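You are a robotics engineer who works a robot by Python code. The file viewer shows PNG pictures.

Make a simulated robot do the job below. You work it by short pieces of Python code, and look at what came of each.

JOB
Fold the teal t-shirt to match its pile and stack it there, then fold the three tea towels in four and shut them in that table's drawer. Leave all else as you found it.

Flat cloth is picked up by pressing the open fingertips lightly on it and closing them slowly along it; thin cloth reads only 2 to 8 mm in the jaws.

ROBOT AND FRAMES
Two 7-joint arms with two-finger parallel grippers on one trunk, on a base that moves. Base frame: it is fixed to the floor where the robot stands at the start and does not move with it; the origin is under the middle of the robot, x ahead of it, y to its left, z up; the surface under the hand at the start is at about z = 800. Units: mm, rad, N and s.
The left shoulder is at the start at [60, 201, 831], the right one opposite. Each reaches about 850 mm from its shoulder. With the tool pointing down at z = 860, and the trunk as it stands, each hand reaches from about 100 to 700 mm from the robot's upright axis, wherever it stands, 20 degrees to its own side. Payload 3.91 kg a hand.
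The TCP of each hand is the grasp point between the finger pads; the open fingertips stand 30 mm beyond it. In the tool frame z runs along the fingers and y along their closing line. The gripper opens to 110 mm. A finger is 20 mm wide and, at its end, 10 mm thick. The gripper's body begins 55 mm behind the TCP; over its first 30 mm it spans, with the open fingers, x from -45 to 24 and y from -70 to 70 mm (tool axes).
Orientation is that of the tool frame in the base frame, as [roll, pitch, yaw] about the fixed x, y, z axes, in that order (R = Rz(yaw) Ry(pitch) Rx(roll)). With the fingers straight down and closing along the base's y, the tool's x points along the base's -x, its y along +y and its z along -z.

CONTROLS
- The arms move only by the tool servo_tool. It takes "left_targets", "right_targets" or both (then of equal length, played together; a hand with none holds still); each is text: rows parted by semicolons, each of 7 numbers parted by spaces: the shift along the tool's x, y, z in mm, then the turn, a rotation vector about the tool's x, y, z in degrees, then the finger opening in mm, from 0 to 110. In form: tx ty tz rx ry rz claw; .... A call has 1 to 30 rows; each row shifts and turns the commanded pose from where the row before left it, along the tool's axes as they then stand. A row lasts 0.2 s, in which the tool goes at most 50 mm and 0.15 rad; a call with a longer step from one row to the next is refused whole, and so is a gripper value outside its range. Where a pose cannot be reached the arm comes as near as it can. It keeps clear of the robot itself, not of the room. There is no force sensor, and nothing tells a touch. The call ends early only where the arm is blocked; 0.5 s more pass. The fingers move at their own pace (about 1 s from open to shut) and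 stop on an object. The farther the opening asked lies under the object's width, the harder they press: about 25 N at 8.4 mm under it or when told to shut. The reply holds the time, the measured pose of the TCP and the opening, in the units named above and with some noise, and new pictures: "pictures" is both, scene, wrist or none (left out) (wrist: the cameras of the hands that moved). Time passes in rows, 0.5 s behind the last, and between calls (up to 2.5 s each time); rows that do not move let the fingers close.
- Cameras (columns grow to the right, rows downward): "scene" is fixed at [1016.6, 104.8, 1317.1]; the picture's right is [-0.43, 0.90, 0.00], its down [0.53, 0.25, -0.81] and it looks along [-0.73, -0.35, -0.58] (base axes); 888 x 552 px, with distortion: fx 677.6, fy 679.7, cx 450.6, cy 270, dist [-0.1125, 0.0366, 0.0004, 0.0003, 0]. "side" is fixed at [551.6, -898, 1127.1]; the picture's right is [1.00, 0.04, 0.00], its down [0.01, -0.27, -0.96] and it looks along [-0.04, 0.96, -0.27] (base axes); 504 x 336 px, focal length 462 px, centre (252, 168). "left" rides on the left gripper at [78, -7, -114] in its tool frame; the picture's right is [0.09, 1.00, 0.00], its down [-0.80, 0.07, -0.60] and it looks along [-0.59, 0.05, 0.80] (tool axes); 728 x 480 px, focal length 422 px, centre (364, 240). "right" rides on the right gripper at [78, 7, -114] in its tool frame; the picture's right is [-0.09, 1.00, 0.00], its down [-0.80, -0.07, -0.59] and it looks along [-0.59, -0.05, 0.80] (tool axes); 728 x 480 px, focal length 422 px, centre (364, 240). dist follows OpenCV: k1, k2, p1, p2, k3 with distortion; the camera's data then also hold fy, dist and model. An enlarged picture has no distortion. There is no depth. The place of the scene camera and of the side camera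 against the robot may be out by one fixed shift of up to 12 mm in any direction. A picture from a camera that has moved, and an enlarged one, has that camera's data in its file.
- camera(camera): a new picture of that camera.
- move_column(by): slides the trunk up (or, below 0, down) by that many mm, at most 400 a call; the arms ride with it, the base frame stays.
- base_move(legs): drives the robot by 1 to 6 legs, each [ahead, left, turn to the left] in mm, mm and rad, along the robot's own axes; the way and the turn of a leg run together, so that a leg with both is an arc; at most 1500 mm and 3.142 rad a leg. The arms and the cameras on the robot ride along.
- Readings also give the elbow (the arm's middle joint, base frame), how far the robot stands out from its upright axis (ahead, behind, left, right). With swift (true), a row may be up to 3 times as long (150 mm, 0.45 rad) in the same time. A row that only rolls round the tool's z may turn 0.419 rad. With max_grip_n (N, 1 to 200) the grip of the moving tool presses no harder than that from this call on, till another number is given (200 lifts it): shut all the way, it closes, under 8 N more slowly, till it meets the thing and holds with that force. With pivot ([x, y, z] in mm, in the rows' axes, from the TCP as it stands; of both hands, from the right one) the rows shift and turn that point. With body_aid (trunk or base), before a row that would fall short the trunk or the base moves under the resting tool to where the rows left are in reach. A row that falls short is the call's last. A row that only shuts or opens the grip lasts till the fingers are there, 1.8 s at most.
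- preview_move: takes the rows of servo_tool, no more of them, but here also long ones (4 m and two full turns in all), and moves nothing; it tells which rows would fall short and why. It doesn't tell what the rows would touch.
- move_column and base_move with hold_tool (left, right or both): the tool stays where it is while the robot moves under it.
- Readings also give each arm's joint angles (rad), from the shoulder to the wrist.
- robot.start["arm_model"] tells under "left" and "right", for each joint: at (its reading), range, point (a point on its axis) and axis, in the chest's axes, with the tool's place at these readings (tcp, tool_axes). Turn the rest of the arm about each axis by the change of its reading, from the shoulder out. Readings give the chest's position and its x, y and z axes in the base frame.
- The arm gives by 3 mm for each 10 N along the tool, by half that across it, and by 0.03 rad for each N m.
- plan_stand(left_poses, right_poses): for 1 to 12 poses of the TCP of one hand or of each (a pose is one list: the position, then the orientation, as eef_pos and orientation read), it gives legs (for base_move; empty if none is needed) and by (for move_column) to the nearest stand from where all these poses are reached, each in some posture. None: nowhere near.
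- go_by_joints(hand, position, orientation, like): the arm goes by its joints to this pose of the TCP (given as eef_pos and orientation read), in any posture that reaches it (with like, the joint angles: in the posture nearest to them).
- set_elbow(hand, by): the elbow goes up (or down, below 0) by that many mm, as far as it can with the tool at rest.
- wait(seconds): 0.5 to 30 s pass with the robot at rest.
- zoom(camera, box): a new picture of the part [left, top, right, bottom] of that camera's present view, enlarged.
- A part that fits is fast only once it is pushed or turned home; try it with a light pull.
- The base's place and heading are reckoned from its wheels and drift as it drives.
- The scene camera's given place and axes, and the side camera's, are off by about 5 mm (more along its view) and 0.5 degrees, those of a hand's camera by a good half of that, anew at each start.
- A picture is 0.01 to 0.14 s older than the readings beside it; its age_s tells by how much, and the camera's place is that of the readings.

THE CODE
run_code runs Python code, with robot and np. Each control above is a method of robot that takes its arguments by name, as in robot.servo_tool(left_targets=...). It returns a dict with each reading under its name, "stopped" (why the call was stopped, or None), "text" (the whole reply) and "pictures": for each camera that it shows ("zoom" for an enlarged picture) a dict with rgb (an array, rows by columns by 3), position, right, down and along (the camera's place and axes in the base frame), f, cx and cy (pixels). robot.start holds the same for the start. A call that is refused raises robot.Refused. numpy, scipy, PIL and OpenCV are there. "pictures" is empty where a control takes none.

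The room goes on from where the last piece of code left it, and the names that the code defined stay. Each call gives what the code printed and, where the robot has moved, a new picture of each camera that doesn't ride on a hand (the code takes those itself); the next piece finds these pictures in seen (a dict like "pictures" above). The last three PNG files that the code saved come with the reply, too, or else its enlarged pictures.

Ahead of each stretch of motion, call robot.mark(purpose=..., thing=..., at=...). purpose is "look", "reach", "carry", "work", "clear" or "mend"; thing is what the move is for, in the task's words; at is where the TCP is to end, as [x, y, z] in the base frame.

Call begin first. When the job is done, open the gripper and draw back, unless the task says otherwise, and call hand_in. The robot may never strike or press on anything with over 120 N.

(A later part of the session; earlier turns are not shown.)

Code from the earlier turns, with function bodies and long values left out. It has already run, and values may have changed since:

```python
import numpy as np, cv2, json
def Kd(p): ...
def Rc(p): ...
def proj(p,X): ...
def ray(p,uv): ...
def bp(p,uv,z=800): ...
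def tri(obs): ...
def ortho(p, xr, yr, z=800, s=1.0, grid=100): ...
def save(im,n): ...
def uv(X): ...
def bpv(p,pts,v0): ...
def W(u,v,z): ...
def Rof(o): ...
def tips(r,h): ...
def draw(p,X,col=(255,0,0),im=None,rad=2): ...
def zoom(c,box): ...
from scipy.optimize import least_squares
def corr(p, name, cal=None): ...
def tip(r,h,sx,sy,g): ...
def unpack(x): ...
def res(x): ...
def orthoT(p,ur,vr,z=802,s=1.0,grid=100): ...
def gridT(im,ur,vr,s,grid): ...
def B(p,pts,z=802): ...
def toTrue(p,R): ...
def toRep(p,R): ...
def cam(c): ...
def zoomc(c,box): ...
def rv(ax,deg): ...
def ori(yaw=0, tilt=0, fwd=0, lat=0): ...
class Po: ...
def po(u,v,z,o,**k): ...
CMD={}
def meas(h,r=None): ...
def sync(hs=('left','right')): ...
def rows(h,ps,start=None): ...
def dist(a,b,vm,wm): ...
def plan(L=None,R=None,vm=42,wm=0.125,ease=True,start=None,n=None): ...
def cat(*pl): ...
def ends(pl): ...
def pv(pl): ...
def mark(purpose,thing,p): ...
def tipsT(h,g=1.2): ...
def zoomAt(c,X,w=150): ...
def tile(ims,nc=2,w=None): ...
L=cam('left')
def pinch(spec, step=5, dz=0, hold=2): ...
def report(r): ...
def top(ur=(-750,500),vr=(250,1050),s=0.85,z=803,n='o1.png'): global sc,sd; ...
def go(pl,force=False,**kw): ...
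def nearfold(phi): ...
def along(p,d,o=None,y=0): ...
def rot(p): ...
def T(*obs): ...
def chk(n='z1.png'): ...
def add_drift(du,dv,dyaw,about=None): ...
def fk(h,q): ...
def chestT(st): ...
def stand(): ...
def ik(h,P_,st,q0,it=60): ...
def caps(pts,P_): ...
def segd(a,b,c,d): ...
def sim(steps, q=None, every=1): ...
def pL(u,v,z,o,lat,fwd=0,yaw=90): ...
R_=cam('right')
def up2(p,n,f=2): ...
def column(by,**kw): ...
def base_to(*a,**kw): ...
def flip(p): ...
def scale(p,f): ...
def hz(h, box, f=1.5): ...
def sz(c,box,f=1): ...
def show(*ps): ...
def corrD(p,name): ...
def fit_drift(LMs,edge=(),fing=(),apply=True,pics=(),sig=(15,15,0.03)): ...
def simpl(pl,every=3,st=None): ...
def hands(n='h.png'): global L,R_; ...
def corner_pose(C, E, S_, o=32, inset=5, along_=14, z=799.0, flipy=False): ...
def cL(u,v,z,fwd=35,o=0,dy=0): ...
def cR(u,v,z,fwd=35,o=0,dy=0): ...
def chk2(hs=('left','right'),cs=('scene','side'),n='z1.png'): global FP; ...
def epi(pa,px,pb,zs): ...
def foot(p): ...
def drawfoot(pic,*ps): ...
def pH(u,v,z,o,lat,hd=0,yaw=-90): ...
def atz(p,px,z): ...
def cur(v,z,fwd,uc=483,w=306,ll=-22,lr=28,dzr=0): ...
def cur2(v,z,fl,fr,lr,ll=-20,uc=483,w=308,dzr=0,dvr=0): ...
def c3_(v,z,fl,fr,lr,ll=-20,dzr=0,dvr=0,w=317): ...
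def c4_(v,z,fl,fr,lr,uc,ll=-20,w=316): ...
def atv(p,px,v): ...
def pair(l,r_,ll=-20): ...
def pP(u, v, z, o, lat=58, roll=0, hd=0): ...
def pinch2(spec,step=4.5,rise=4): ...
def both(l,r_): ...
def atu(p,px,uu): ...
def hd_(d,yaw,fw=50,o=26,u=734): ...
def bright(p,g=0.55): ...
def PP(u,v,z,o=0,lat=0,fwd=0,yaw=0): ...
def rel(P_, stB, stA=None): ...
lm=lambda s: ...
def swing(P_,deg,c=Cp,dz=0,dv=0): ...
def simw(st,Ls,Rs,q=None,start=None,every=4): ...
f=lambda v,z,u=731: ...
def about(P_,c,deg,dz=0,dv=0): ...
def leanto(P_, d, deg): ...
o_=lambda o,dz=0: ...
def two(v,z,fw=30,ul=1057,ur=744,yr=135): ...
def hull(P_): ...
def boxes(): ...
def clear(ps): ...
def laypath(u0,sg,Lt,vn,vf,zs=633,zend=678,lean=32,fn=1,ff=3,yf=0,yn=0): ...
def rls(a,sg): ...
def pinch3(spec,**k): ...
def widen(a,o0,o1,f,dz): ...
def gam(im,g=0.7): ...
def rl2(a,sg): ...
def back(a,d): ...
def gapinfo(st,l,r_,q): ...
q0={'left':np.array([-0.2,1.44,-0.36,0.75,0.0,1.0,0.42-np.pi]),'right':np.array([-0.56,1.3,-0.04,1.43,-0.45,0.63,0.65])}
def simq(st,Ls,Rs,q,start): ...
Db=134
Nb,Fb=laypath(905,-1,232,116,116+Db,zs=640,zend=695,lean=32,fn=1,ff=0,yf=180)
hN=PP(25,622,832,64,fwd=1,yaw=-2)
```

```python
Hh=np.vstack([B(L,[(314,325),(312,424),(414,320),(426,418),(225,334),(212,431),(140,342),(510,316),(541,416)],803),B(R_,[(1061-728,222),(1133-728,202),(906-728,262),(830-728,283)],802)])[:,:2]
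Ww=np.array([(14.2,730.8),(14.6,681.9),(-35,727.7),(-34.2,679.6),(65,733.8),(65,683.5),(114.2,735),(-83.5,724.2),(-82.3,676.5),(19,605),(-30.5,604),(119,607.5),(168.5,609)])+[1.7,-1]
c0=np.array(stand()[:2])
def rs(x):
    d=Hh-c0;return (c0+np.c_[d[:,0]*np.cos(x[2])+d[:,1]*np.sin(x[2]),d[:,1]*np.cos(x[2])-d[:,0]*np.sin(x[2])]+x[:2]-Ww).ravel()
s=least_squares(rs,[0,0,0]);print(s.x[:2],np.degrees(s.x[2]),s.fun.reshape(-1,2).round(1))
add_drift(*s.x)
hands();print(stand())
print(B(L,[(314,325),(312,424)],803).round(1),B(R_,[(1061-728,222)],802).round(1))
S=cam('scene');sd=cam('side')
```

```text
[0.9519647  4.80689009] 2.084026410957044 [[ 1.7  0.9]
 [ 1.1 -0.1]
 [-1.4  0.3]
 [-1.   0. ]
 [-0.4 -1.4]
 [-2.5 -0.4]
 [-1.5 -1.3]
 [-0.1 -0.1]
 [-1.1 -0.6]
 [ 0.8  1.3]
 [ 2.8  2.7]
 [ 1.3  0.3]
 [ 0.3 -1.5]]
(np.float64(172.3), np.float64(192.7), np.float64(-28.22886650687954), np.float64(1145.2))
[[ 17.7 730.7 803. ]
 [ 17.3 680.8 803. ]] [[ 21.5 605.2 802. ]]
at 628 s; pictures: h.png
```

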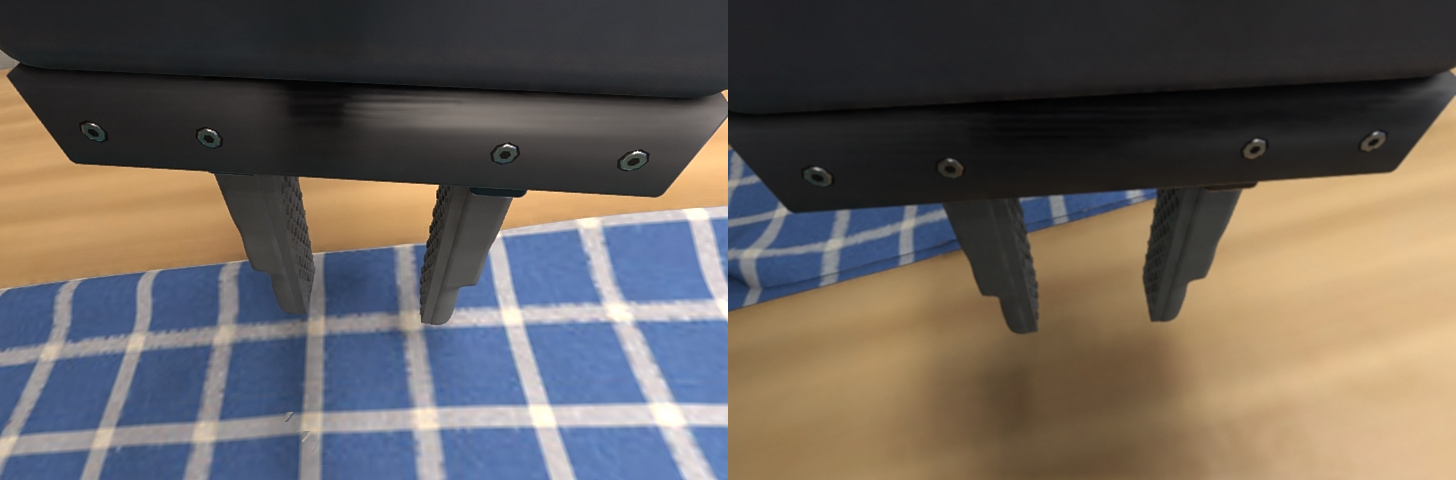

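```python
hN=PP(26.5,622,828,64,fwd=1,yaw=-2);hF=PP(23.5,755,828,64,fwd=0,yaw=-182)
Lw=[PP(-2,728,858,50,lat=-4,fwd=2,yaw=-65),PP(13,748,850,60,yaw=-130),PP(21,754,836,64,yaw=-168),hF]
Rw=[PP(18,520,860,48,lat=-4,fwd=1,yaw=-6),PP(23,560,852,58,lat=-1,fwd=1,yaw=-4),PP(26,605,838,64,fwd=1,yaw=-2),hN]
pl=plan(L=Lw,R=Rw,wm=0.14)
simpl(pl,every=4);pv(pl)
```

```text
0  l e0 q[-0.6  1.2 -0.5  1.3 -0.   0.8  0.6] elb[  94  522 1316] | r e0 q[-0.4  1.   0.1  2.  -0.7  0.4  0.8] elb[-122  389 1366] | gap 38
4  l e0 q[-0.4  1.1 -0.3  1.4 -0.1  0.7  0.1] elb[ 136  556 1327] | r e0 q[-0.5  1.   0.   2.  -0.7  0.5  0.9] elb[ -86  396 1370] | gap 61
8  l e0 q[-0.2  1.1 -0.2  1.4 -0.3  0.7 -0.4] elb[ 179  590 1321] | r e0 q[-0.6  1.   0.   1.9 -0.7  0.5  0.9] elb[ -63  403 1367] | gap 82
12  l e0 q[-0.1  1.1 -0.   1.4 -0.4  0.8 -0.9] elb[ 196  609 1306] | r e0 q[-0.6  1.   0.   1.8 -0.7  0.6  0.8] elb[ -73  409 1357] | gap 81
16  l e0 q[-0.1  1.1  0.1  1.3 -0.6  0.8 -1.3] elb[ 209  623 1292] | r e0 q[-0.5  1.1  0.1  1.7 -0.7  0.6  0.8] elb[ -83  419 1342] | gap 69
20  l e0 q[ 0.   1.1  0.2  1.3 -0.7  0.9 -1.8] elb[ 225  636 1276] | r e0 q[-0.5  1.2  0.1  1.6 -0.7  0.7  0.7] elb[ -88  435 1317] | gap 45
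23  l e0 q[ 0.1  1.2  0.2  1.3 -0.8  0.9 -2.1] elb[ 234  644 1264] | r e0 q[-0.4  1.2  0.1  1.5 -0.7  0.7  0.6] elb[ -87  446 1297] | gap 28
preview(24): every row is in reach
at 628 s; pictures: scene, side
```

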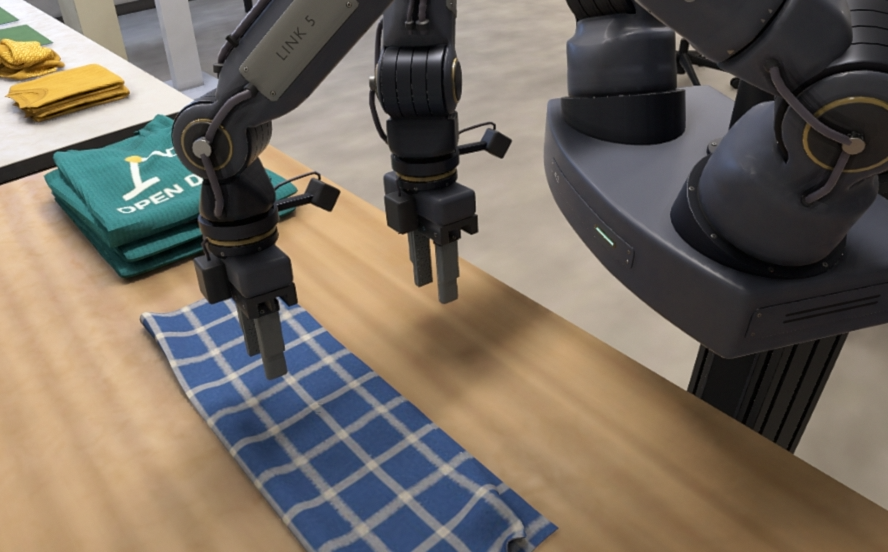

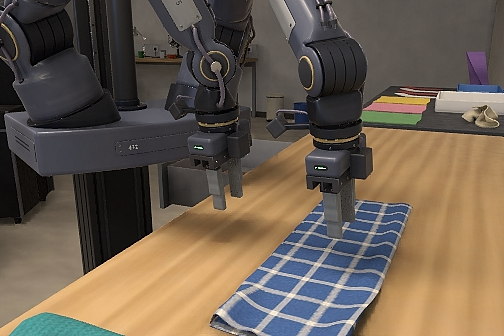

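```python
mark('reach','blue tea towel, at its midline',hN.mv(z=-28))
r=go(pl)
hands()
```

```text
t 634.2 stopped None | chest [ 172.8  193.7 1143.8] hd -32.8
  left tip(u,v,z)=[ 23.3 754.1 828.7] dir=[ 0.002 -0.005 -1.   ] y=[-0.999 -0.038 -0.002] o=63.7 err [-0.2 -0.9  0.7] elb [ 195.   647.4 1264.8] q [ 0.07  1.15  0.24  1.31 -0.77  0.87 -2.09]
  right tip(u,v,z)=[ 25.1 619.8 828.2] dir=[-0.     0.018 -1.   ] y=[0.999 0.033 0.001] o=63.5 err [-1.4 -2.2  0.2] elb [-109.4  426.3 1302. ] q [-0.46  1.23  0.11  1.5  -0.68  0.7   0.63]
at 634 s; pictures: scene, side, h.png
```

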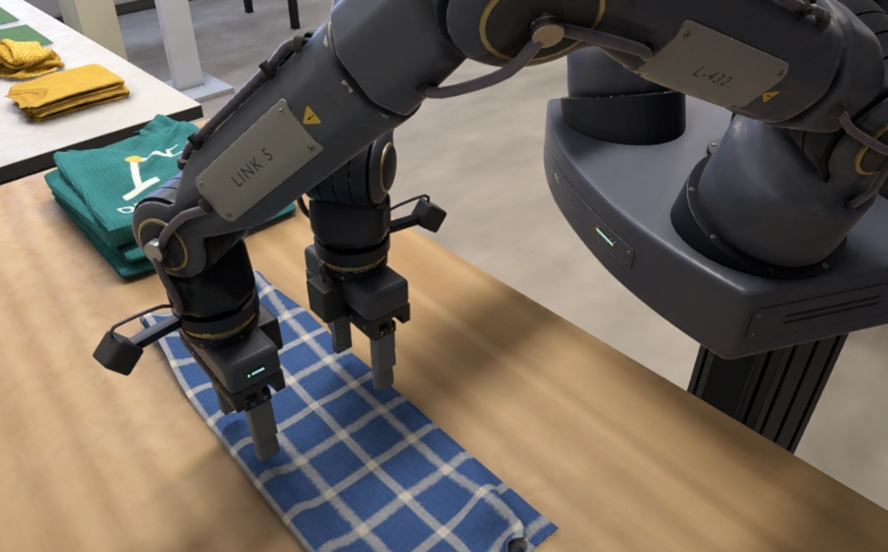

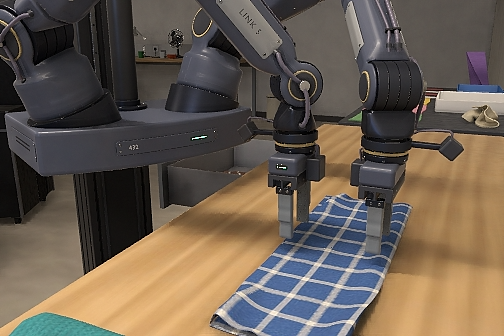

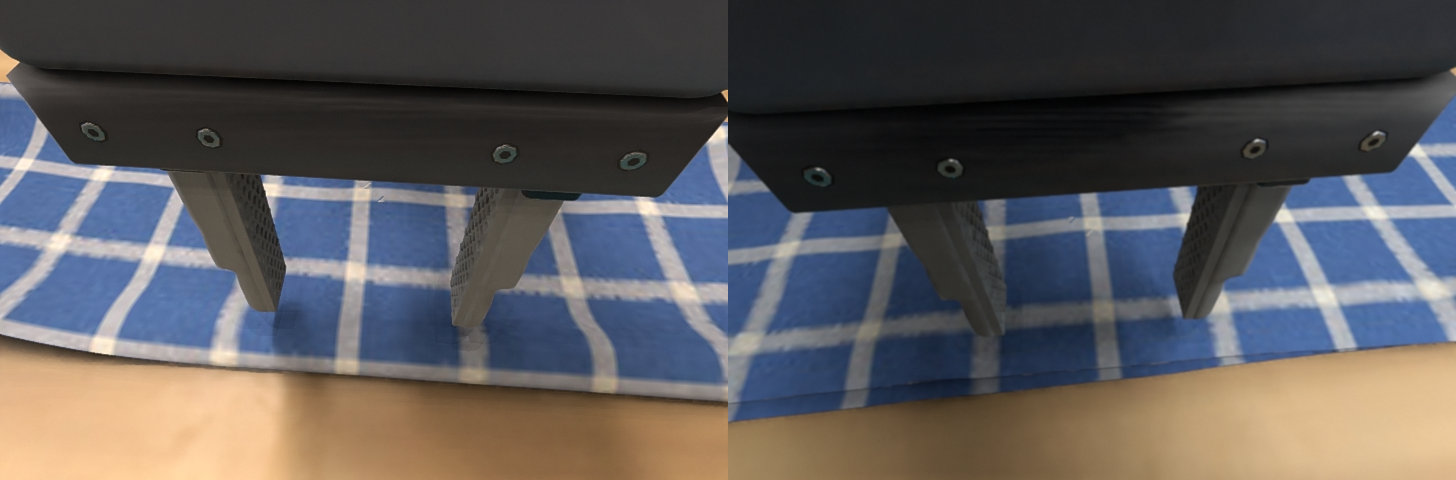

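```python
a=hz('left',[210,180,520,420],1.3); b=hz('right',[210,200,520,420],1.3)
print('L stripe',B(L,[(354,270),(351,310)],803).round(1),B(L,[(348,345),(346,362)],811).round(1),'edge',B(L,[(346,376)],805).round(1))
print('R stripe',B(R_,[(1101-728,311),(1107-728,364),(1110-728,376)],802.5).round(1),'edges',B(R_,[(1107-728,368),(1110-728,380)],802).round(1))
for h,p in(('left',a),('right',b)):
    im=p['rgb'].copy()
    for X in tipsT(h):
        x,y=proj(p,X)[0];cv2.circle(im,(int(x),int(y)),3,(255,0,0),-1)
        Y=X.copy();Y[2]=803;x,y=proj(p,Y)[0];cv2.circle(im,(int(x),int(y)),3,(0,255,0),-1)
    p['d']=im
save(tile([a['d'],b['d']]),'a.png')
```

```text
L stripe [[ 18.9 727.3 803. ]
 [ 18.9 748.2 803. ]] [[ 19.2 767.8 811. ]
 [ 18.9 774.7 811. ]] edge [[ 18.9 778.2 805. ]]
R stripe [[ 21.2 632.1 802.5]
 [ 22.  607.8 802.5]
 [ 21.5 602.8 802.5]] edges [[ 22.2 606.3 802. ]
 [ 21.7 601.4 802. ]]
at 634 s; pictures: a.png
```

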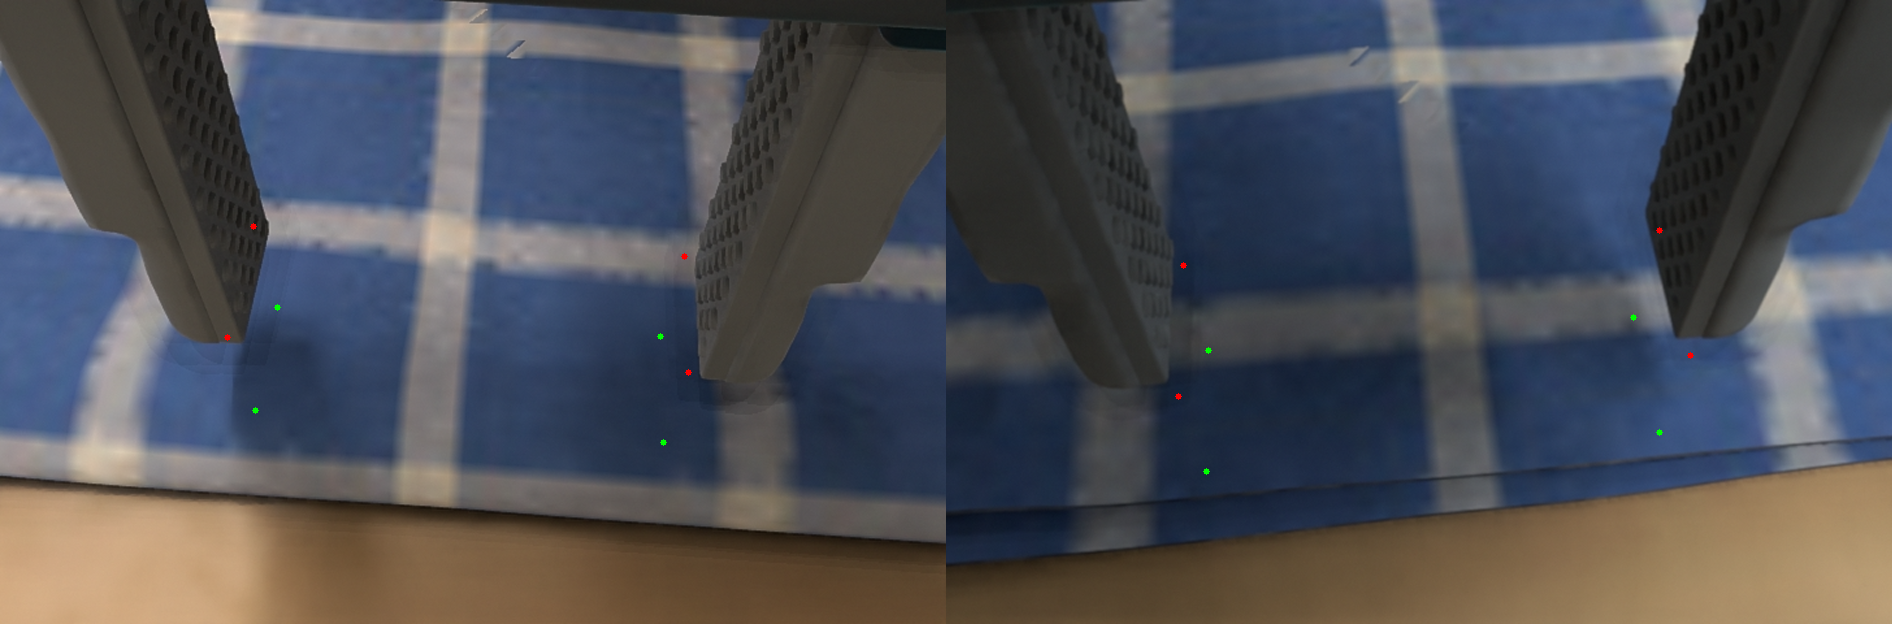

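```python
tN=PP(27.2,623.5,800.2,64,fwd=1,yaw=-2);tF=PP(23.7,756,800.0,64,fwd=0,yaw=-182)
mark('reach','blue tea towel, at its midline',tN)
r=go(plan(L=[tF],R=[tN],vm=9))
hands()
```

```text
t 635.4 stopped None | chest [ 173.1  193.  1144.1] hd -32.8
  left tip(u,v,z)=[ 21.3 754.4 802.4] dir=[ 0.002 -0.005 -1.   ] y=[-0.999 -0.038 -0.002] o=63.7 err [-2.4 -1.6  2.4] elb [ 188.9  654.2 1249.5] q [ 0.08  1.21  0.22  1.28 -0.79  0.84 -2.09]
  right tip(u,v,z)=[ 25.8 622.7 802.8] dir=[-0.    0.02 -1.  ] y=[0.999 0.034 0.001] o=63.5 err [-1.4 -0.8  2.6] elb [-103.1  433.3 1283.3] q [-0.46  1.29  0.09  1.47 -0.69  0.66  0.64]
at 635 s; pictures: scene, side, h.png
```

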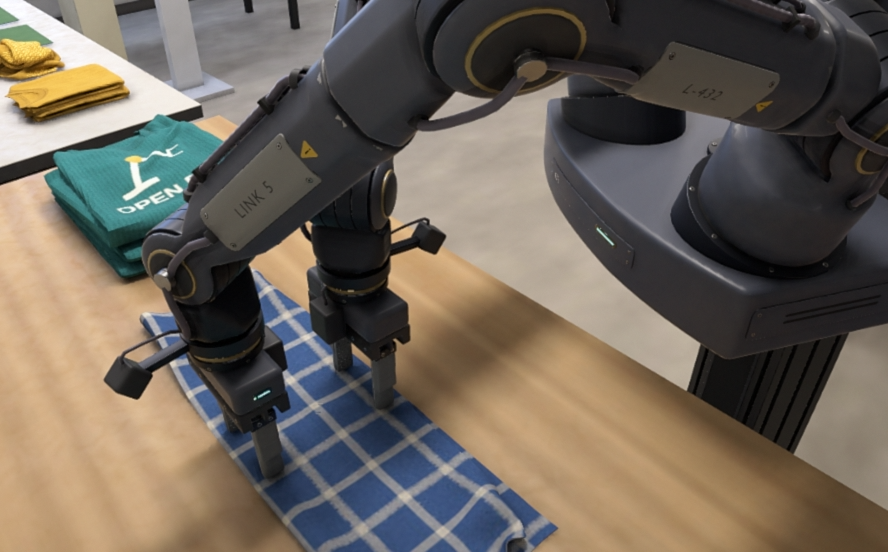

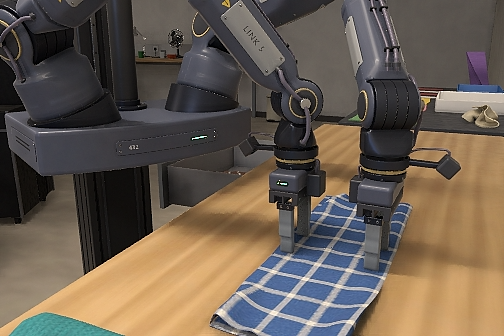

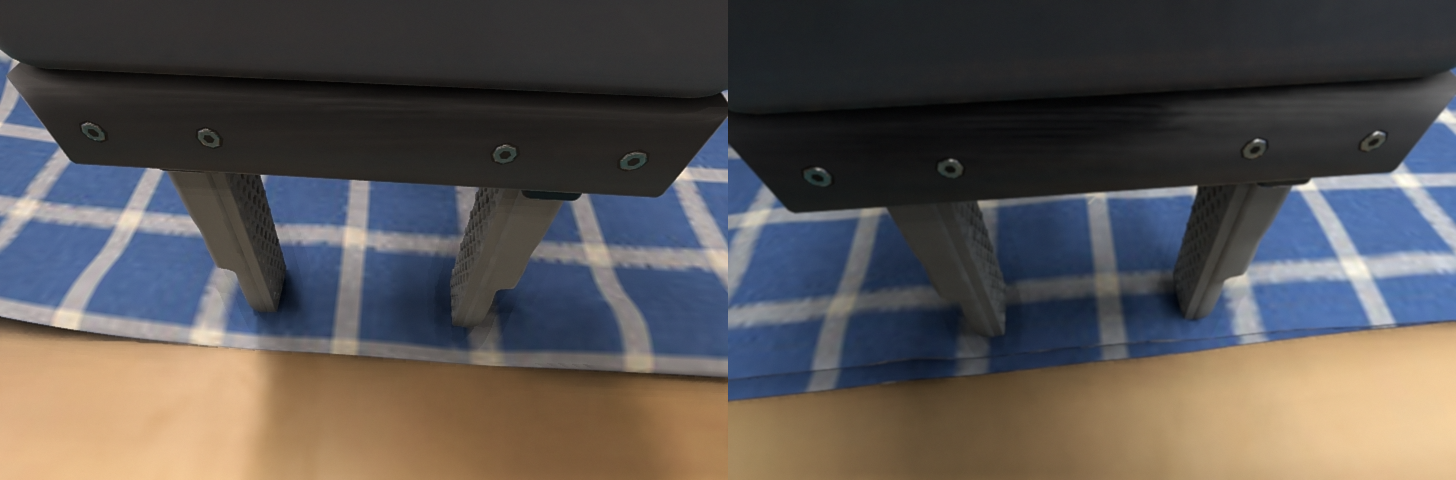

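```python
pl=pinch3({'left':0,'right':0},step=4.5)
r=go(pl)
hands(); a=hz('left',[260,200,470,400],1.2); b=hz('right',[260,200,470,400],1.2); save(tile([a['rgb'],b['rgb']]),'a.png')
```

```text
t 642.5 stopped None | chest [ 172.9  193.6 1143.8] hd -32.8
  left tip(u,v,z)=[ 25.  753.8 804.3] dir=[-0.003 -0.    -1.   ] y=[-0.999 -0.039  0.003] o=9.4 err [ 1.3 -2.2  0. ] elb [ 187.9  652.9 1252.3] q [ 0.08  1.2   0.22  1.3  -0.79  0.83 -2.08]
  right tip(u,v,z)=[ 25.8 623.1 803.2] dir=[ 0.002  0.021 -1.   ] y=[1.    0.029 0.003] o=4.7 err [-1.4 -0.4 -1.3] elb [-105.9  432.  1284.4] q [-0.46  1.28  0.1   1.47 -0.69  0.65  0.63]
at 643 s; pictures: scene, side, h.png, a.png
```

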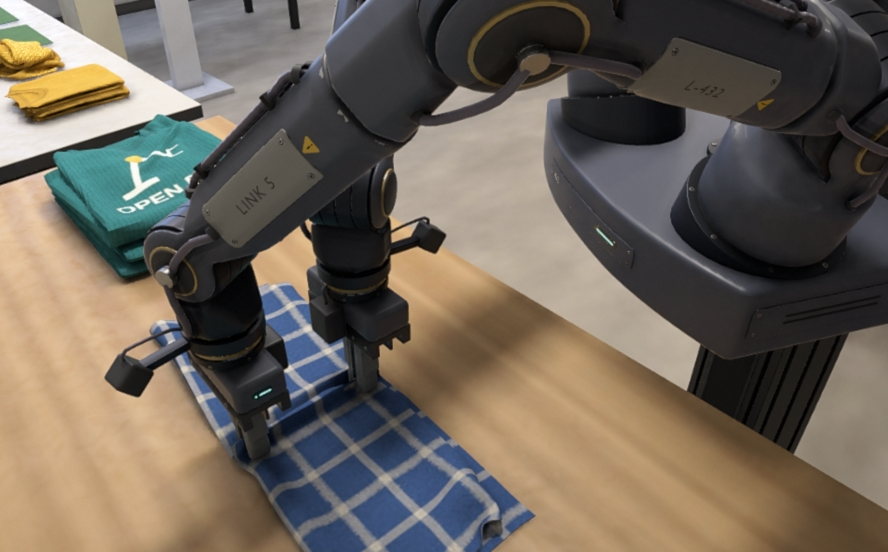

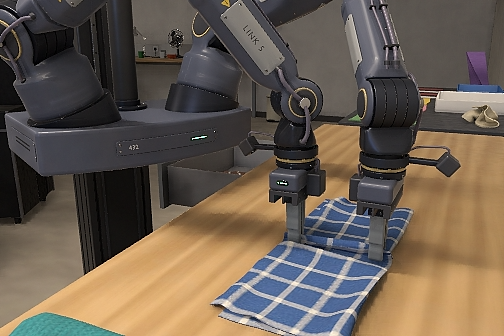

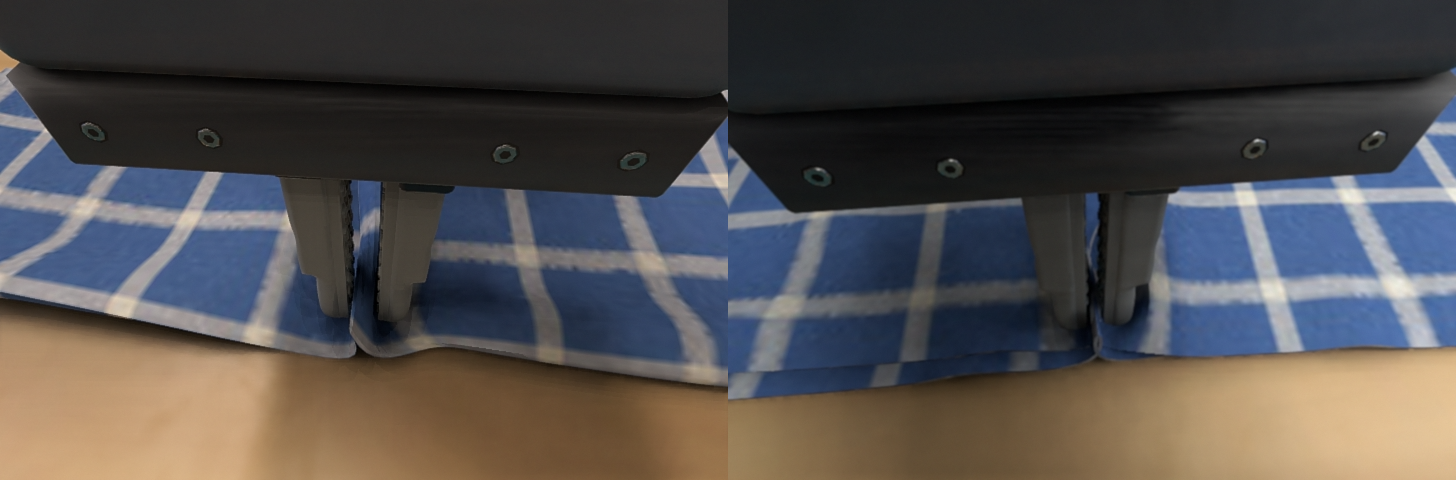

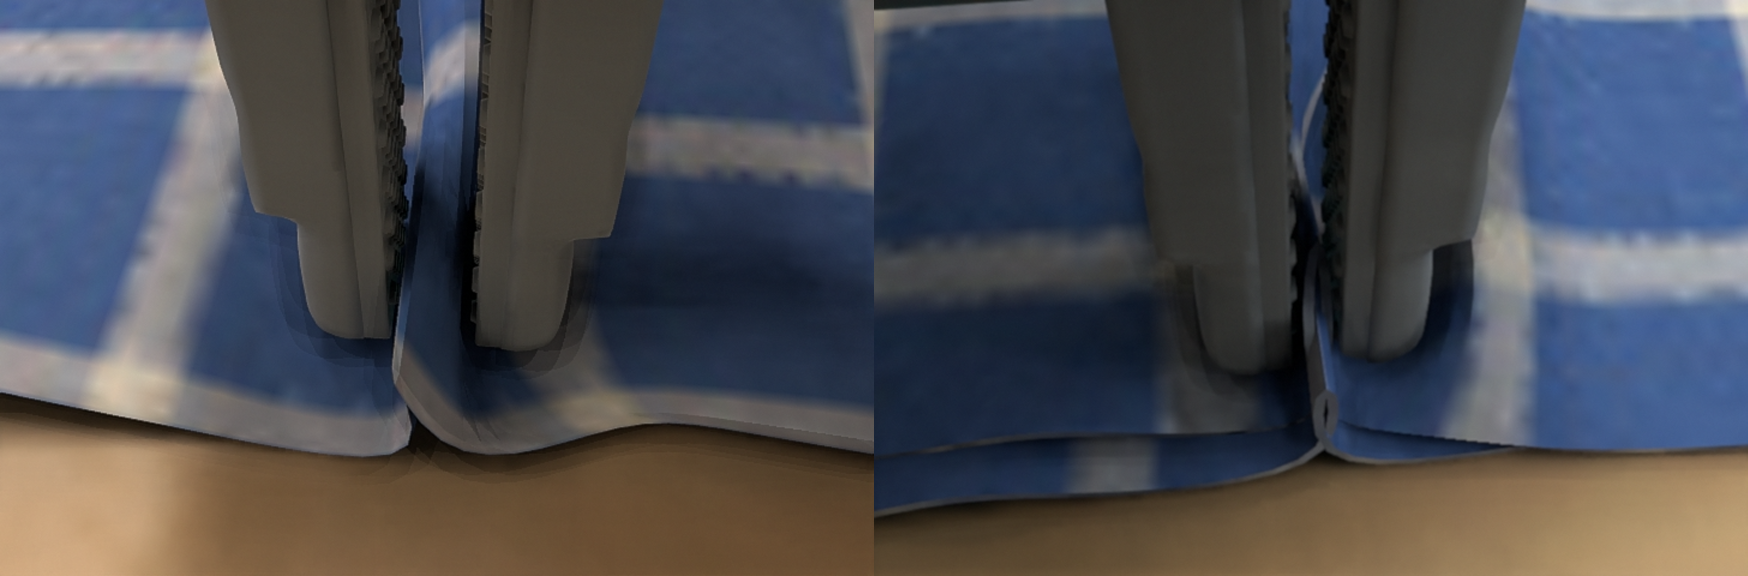

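```python
z1=sz('scene',[215,350,400,475],1.0); z2=sz('side',[275,205,405,285],1.75)
save(tile([z1['rgb'],z2['rgb']]),'a.png'); print(meas('left').o)
```

```text
9.4
at 643 s; pictures: a.png
```

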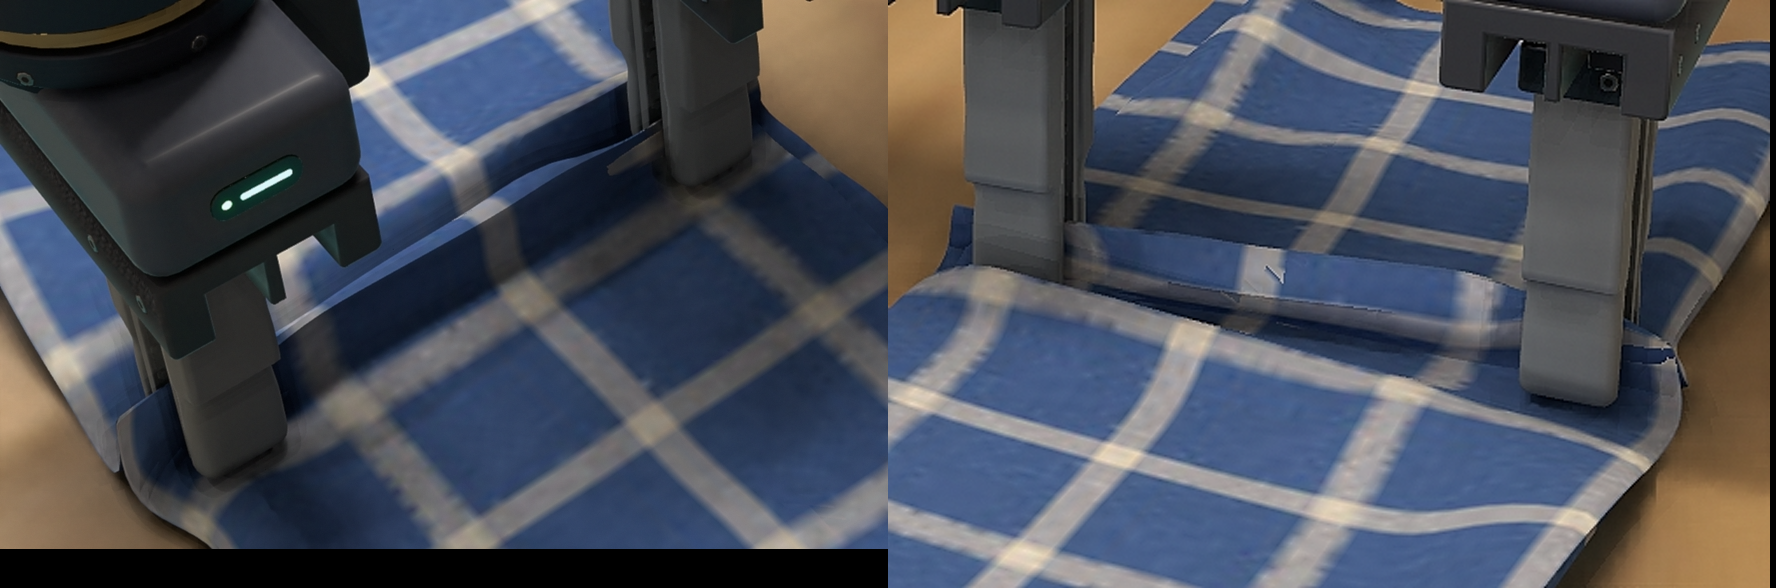

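```python
cl,cr=CMD['left'],CMD['right']
Db=np.linalg.norm((cl.tip-cr.tip)[:2]);print(Db)
mN,mF=PP(25,600,1068,0,lat=9,fwd=1),PP(25,600+Db,1068,0,lat=-9,fwd=0,yaw=-180)
mark('work','blue tea towel (second fold, lifted at its midline)',mN)
r=go(plan(L=[cl.mv(z=20),PP(24,754,870,0,yaw=-182,lat=-1)],R=[cr.mv(z=20),PP(27,621.5,870,0,fwd=1,yaw=-2,lat=1)],vm=14))
hands(); a=hz('left',[260,200,470,400],1.2); b=hz('right',[260,200,470,400],1.2); save(tile([a['rgb'],b['rgb']]),'a.png')
```

```text
132.54621835420258
t 644.1 stopped None | chest [ 172.9  193.6 1143.6] hd -32.8
  left tip(u,v,z)=[ 21.7 752.6 870.7] dir=[-0.017  0.001 -1.   ] y=[-0.999 -0.035  0.017] o=8.5 err [-2.3 -1.4  0.7] elb [ 207.9  640.6 1297.4] q [ 0.06  1.06  0.26  1.35 -0.74  0.91 -2.1 ]
  right tip(u,v,z)=[ 25.7 621.4 869.6] dir=[ 0.014  0.02  -1.   ] y=[0.999 0.031 0.015] o=4.7 err [-1.3 -0.1 -0.4] elb [-119.1  406.3 1323.4] q [-0.44  1.13  0.17  1.53 -0.66  0.76  0.61]
at 644 s; pictures: scene, side, h.png, a.png
```

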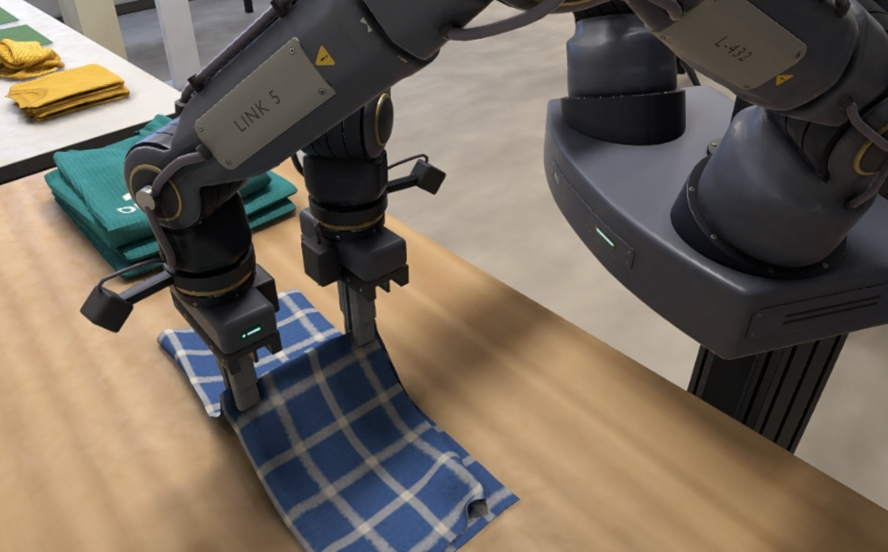

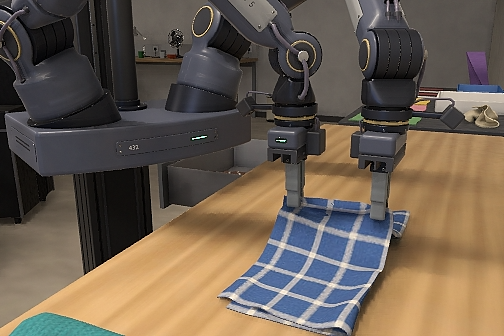

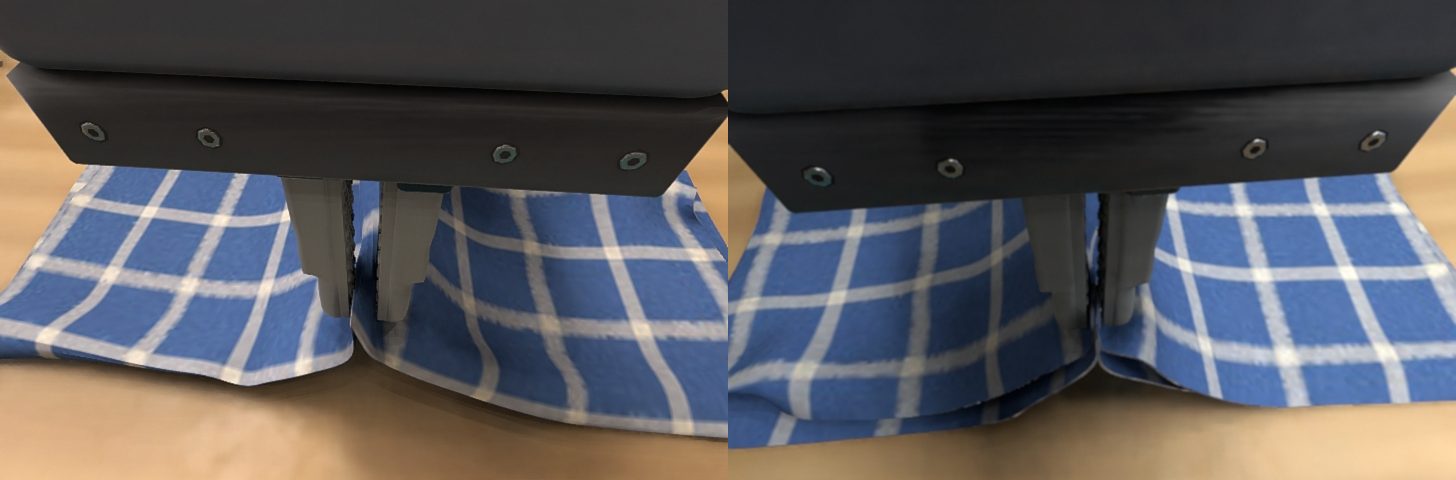

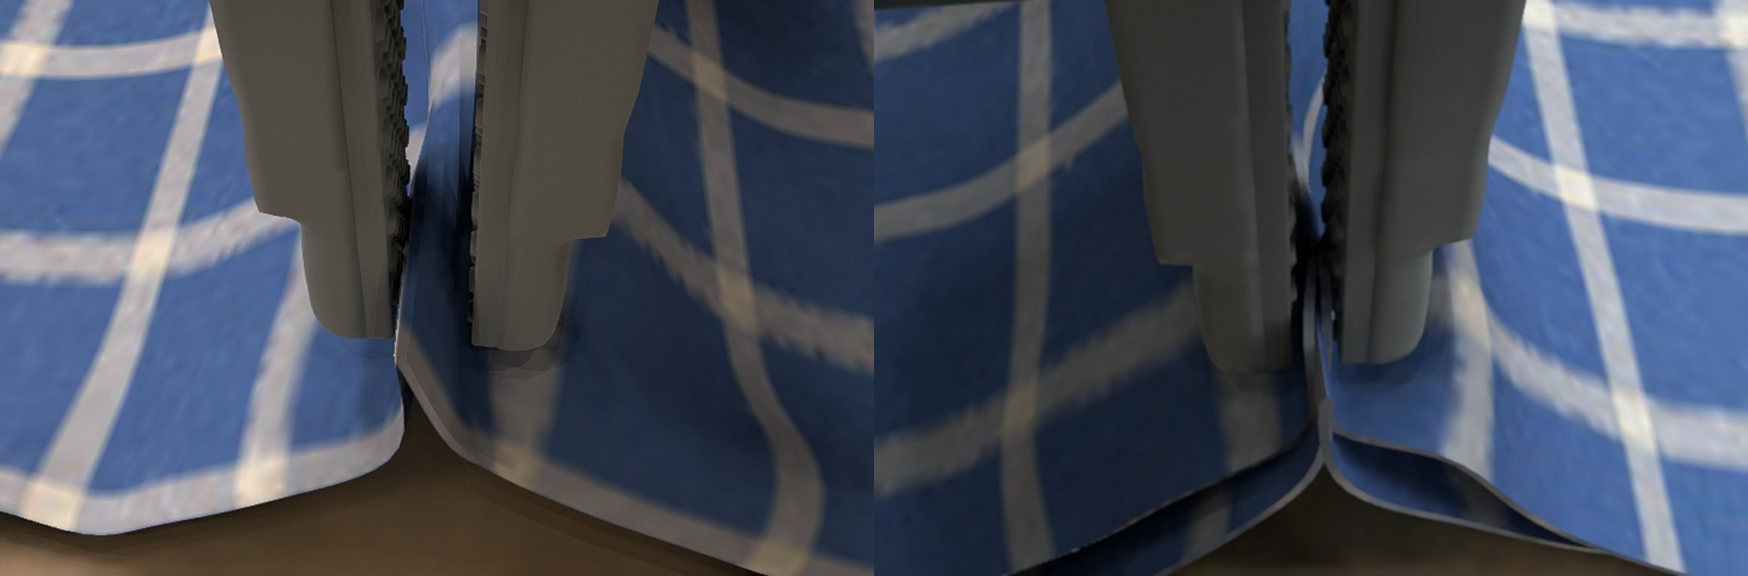

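```python
S=cam('scene');print('slab',B(S,[(722,318),(640,262),(575,175),(549,110),(880,290)],972).round(0), stand())
stB=(870,-195,-29,1143)
tN,tF=PP(900,116,1068,0,lat=9,fwd=1),PP(900,116+Db,1068,0,lat=-9,fwd=0,yaw=-180)
rN,rF=rel(tN,stB),rel(tF,stB);print(uv(rN.tip),uv(rF.tip))
Lw=[PP(25,750,960,0,yaw=-181,lat=-4),PP(32,738,1048,0,yaw=-180,lat=-8),PP(70,712,1068,0,yaw=-180,lat=-9),rF]
Rw=[PP(27,750-Db,960,0,fwd=1,yaw=-1,lat=4),PP(32,738-Db,1048,0,fwd=1,lat=8),PP(70,712-Db,1068,0,fwd=1,lat=9),rN]
pl=plan(L=Lw,R=Rw,vm=26);simpl(pl);pv(pl)
```

```text
slab [[311. 459. 972.]
 [218. 441. 972.]
 [ 71. 349. 972.]
 [-69. 224. 972.]
 [394. 317. 972.]] (np.float64(172.9), np.float64(193.6), np.float64(-28.22422894438682), np.float64(1143.6))
[[ 207.1  504.2 1068.6]] [[ 208.9  636.7 1068.6]]
0  l e0 q[ 0.1  1.   0.3  1.4 -0.7  0.9 -2.1] elb[ 253  633 1299] | r e0 q[-0.4  1.1  0.2  1.5 -0.6  0.8  0.6] elb[-102  424 1329] | gap 29
3  l e0 q[ 0.1  0.9  0.3  1.4 -0.7  1.  -2.1] elb[ 279  614 1338] | r e0 q[-0.4  1.   0.3  1.5 -0.6  0.9  0.5] elb[-121  390 1364] | gap 35
6  l e0 q[ 0.1  0.7  0.4  1.4 -0.6  1.1 -2.2] elb[ 308  588 1373] | r e0 q[-0.4  0.8  0.4  1.5 -0.5  1.1  0.4] elb[-134  354 1393] | gap 38
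9  l e0 q[ 0.2  0.5  0.5  1.6 -0.5  1.1 -2.2] elb[ 354  550 1407] | r e0 q[-0.4  0.7  0.4  1.6 -0.4  1.1  0.5] elb[-125  331 1413] | gap 38
12  l e0 q[ 0.3  0.3  0.5  1.8 -0.4  1.  -2.3] elb[ 395  503 1431] | r e0 q[-0.6  0.7  0.4  1.7 -0.4  1.   0.7] elb[ -99  328 1423] | gap 38
15  l e0 q[ 0.5  0.1  0.5  2.  -0.3  1.  -2.5] elb[ 421  440 1451] | r e0 q[-0.7  0.7  0.4  1.7 -0.4  1.   0.8] elb[ -63  330 1428] | gap 38
16  l e0 q[ 0.5  0.1  0.5  2.  -0.3  1.  -2.5] elb[ 423  430 1454] | r e0 q[-0.7  0.8  0.4  1.7 -0.4  1.   0.9] elb[ -57  330 1429] | gap 38
preview(17): every row is in reach
at 644 s; pictures: scene, side
```

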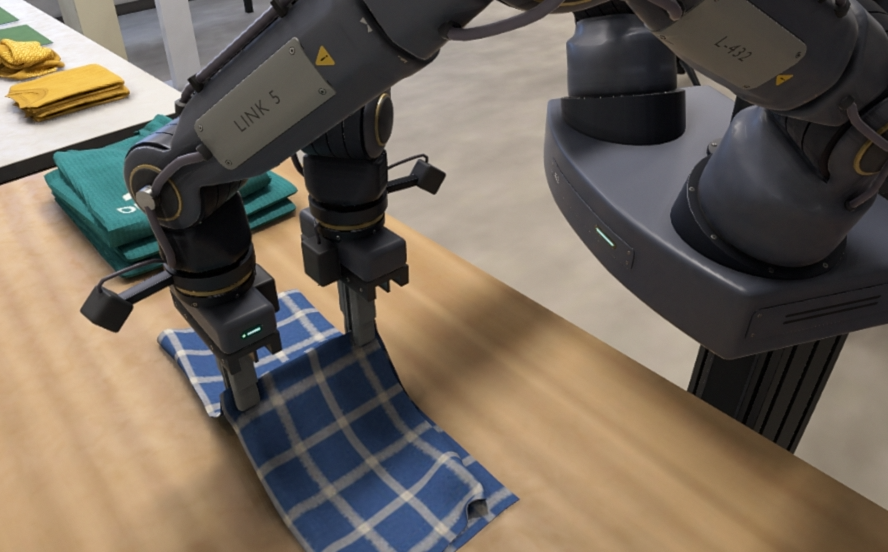

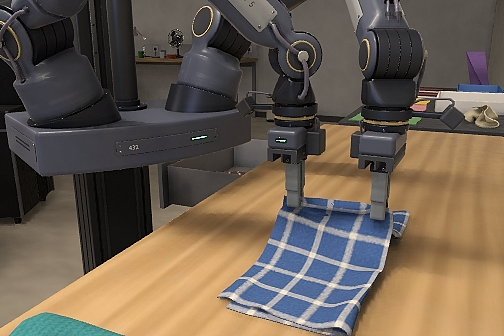

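```python
stB=(865,-205,-29,1143)
rN,rF=rel(tN,stB),rel(tF,stB)
Lw[-1]=rF;Rw[-1]=rN
mark('work','blue tea towel (second fold, lifted at its midline)',rN)
r=go(plan(L=Lw,R=Rw,vm=26))
hands(); z=sz('side',[220,0,440,220],1.8); save(z['rgb'],'z.png')
```

```text
t 648.1 stopped None | chest [ 172.5  193.  1144.3] hd -32.8
  left tip(u,v,z)=[ 212.1  644.5 1067.9] dir=[-0.158  0.006 -0.987] y=[-0.987  0.013  0.158] o=8.4 err [-2.  -2.2 -0.7] elb [ 397.7  454.9 1453.7] q [ 0.47  0.12  0.44  2.01 -0.32  0.96 -2.51]
  right tip(u,v,z)=[ 212.   513.5 1067.2] dir=[ 0.16   0.016 -0.987] y=[ 0.987 -0.016  0.16 ] o=4.7 err [-0.2 -0.6 -1.4] elb [ -66.6  318.1 1425.9] q [-0.76  0.78  0.43  1.64 -0.39  1.02  0.86]
at 649 s; pictures: scene, side, h.png, z.png
```

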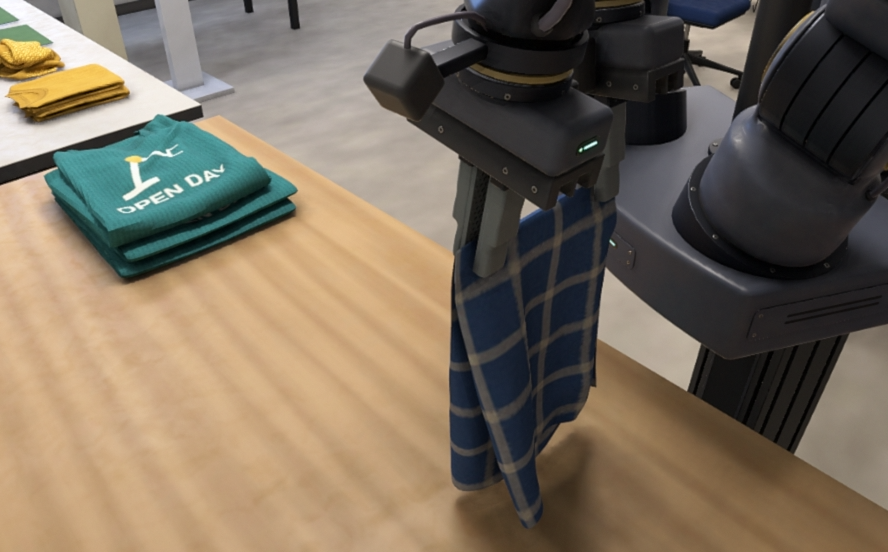

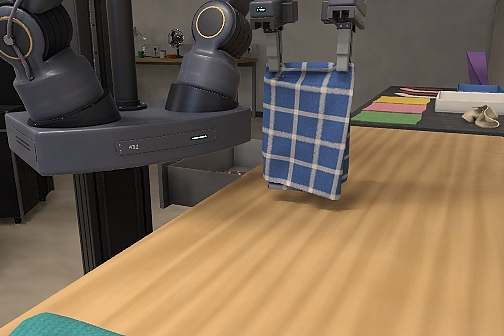

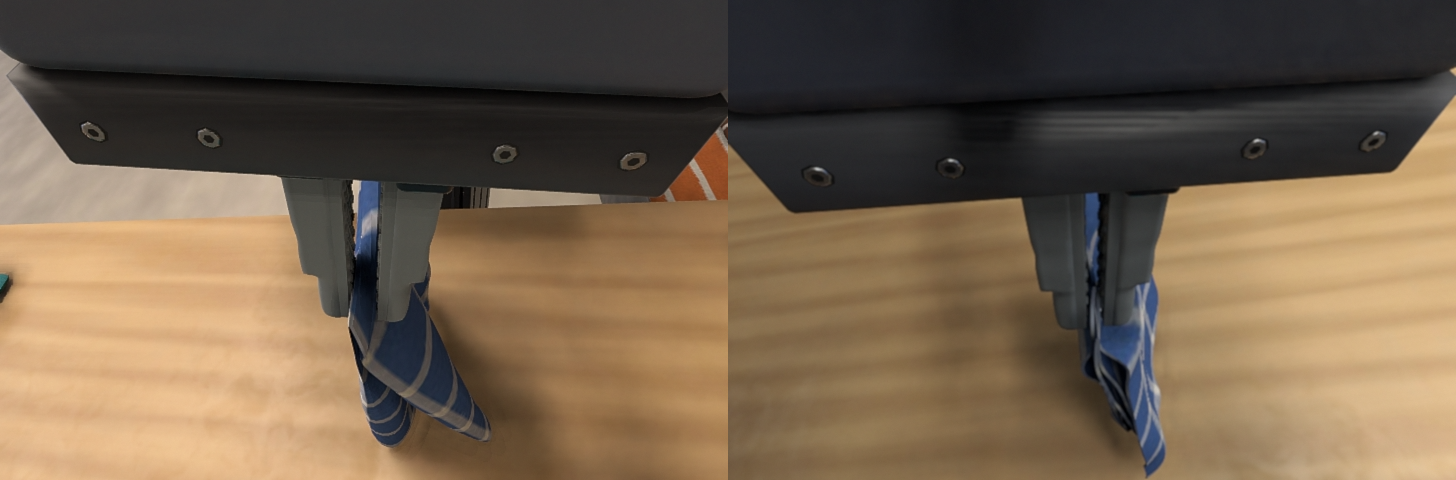

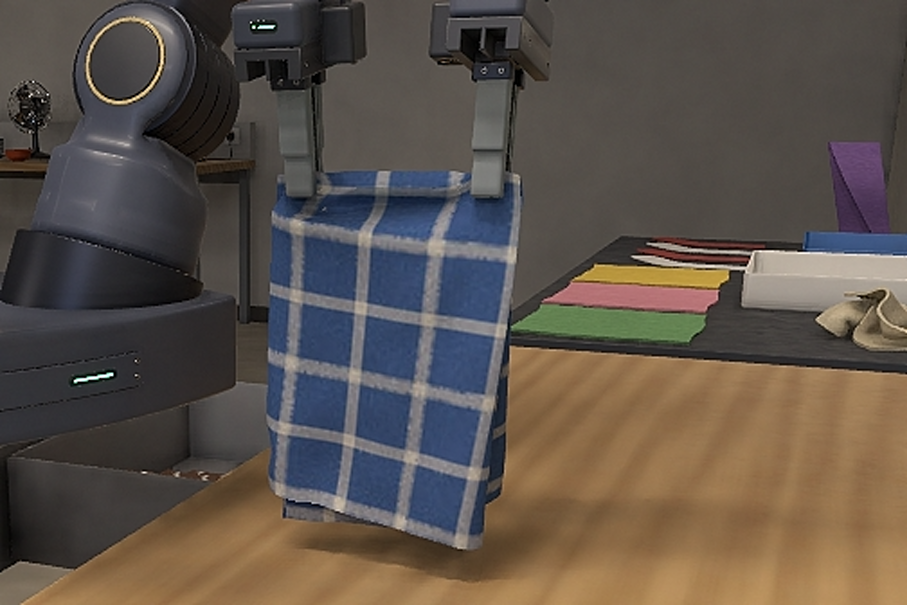

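```python
S=cam('scene')
print('far -u',T((S,(459,488)),(L,(388,446)),(z,(477,548))))
print('far +u',T((S,(528,527)),(L,(488,440))))
print('near -u outer',T((z,(273,495)),(R_,(1148-728,476))))
print('near +u inner',T((S,(595,386)),(R_,(1130-728,430))))
print('near inner side',atu(z,[(283,518)],212) if True else 0)
z1=sz('scene',[420,300,640,540],1.0); a=hz('right',[330,300,460,480],1.15); save(tile([gam(z1['rgb']),gam(a['rgb'])]),'a.png')
print('edge',B(L,[(5,225),(280,216),(480,209),(720,200)],799.5).round(1))
```

```text
far -u (array([199.1, 653. , 825. ]), np.float64(3.8))
far +u (array([275.4, 644. , 833.8]), np.float64(2.4))
near -u outer (array([209.9, 489.9, 842.2]), np.float64(5.6))
near +u inner (array([223.7, 509.7, 868.8]), np.float64(9.6))
near inner side [212. 502. 825.]
edge [[-417.   379.2  799.5]
 [  28.7  375.   799.5]
 [ 288.6  371.7  799.5]
 [ 549.1  367.7  799.5]]
at 651 s; pictures: a.png
```

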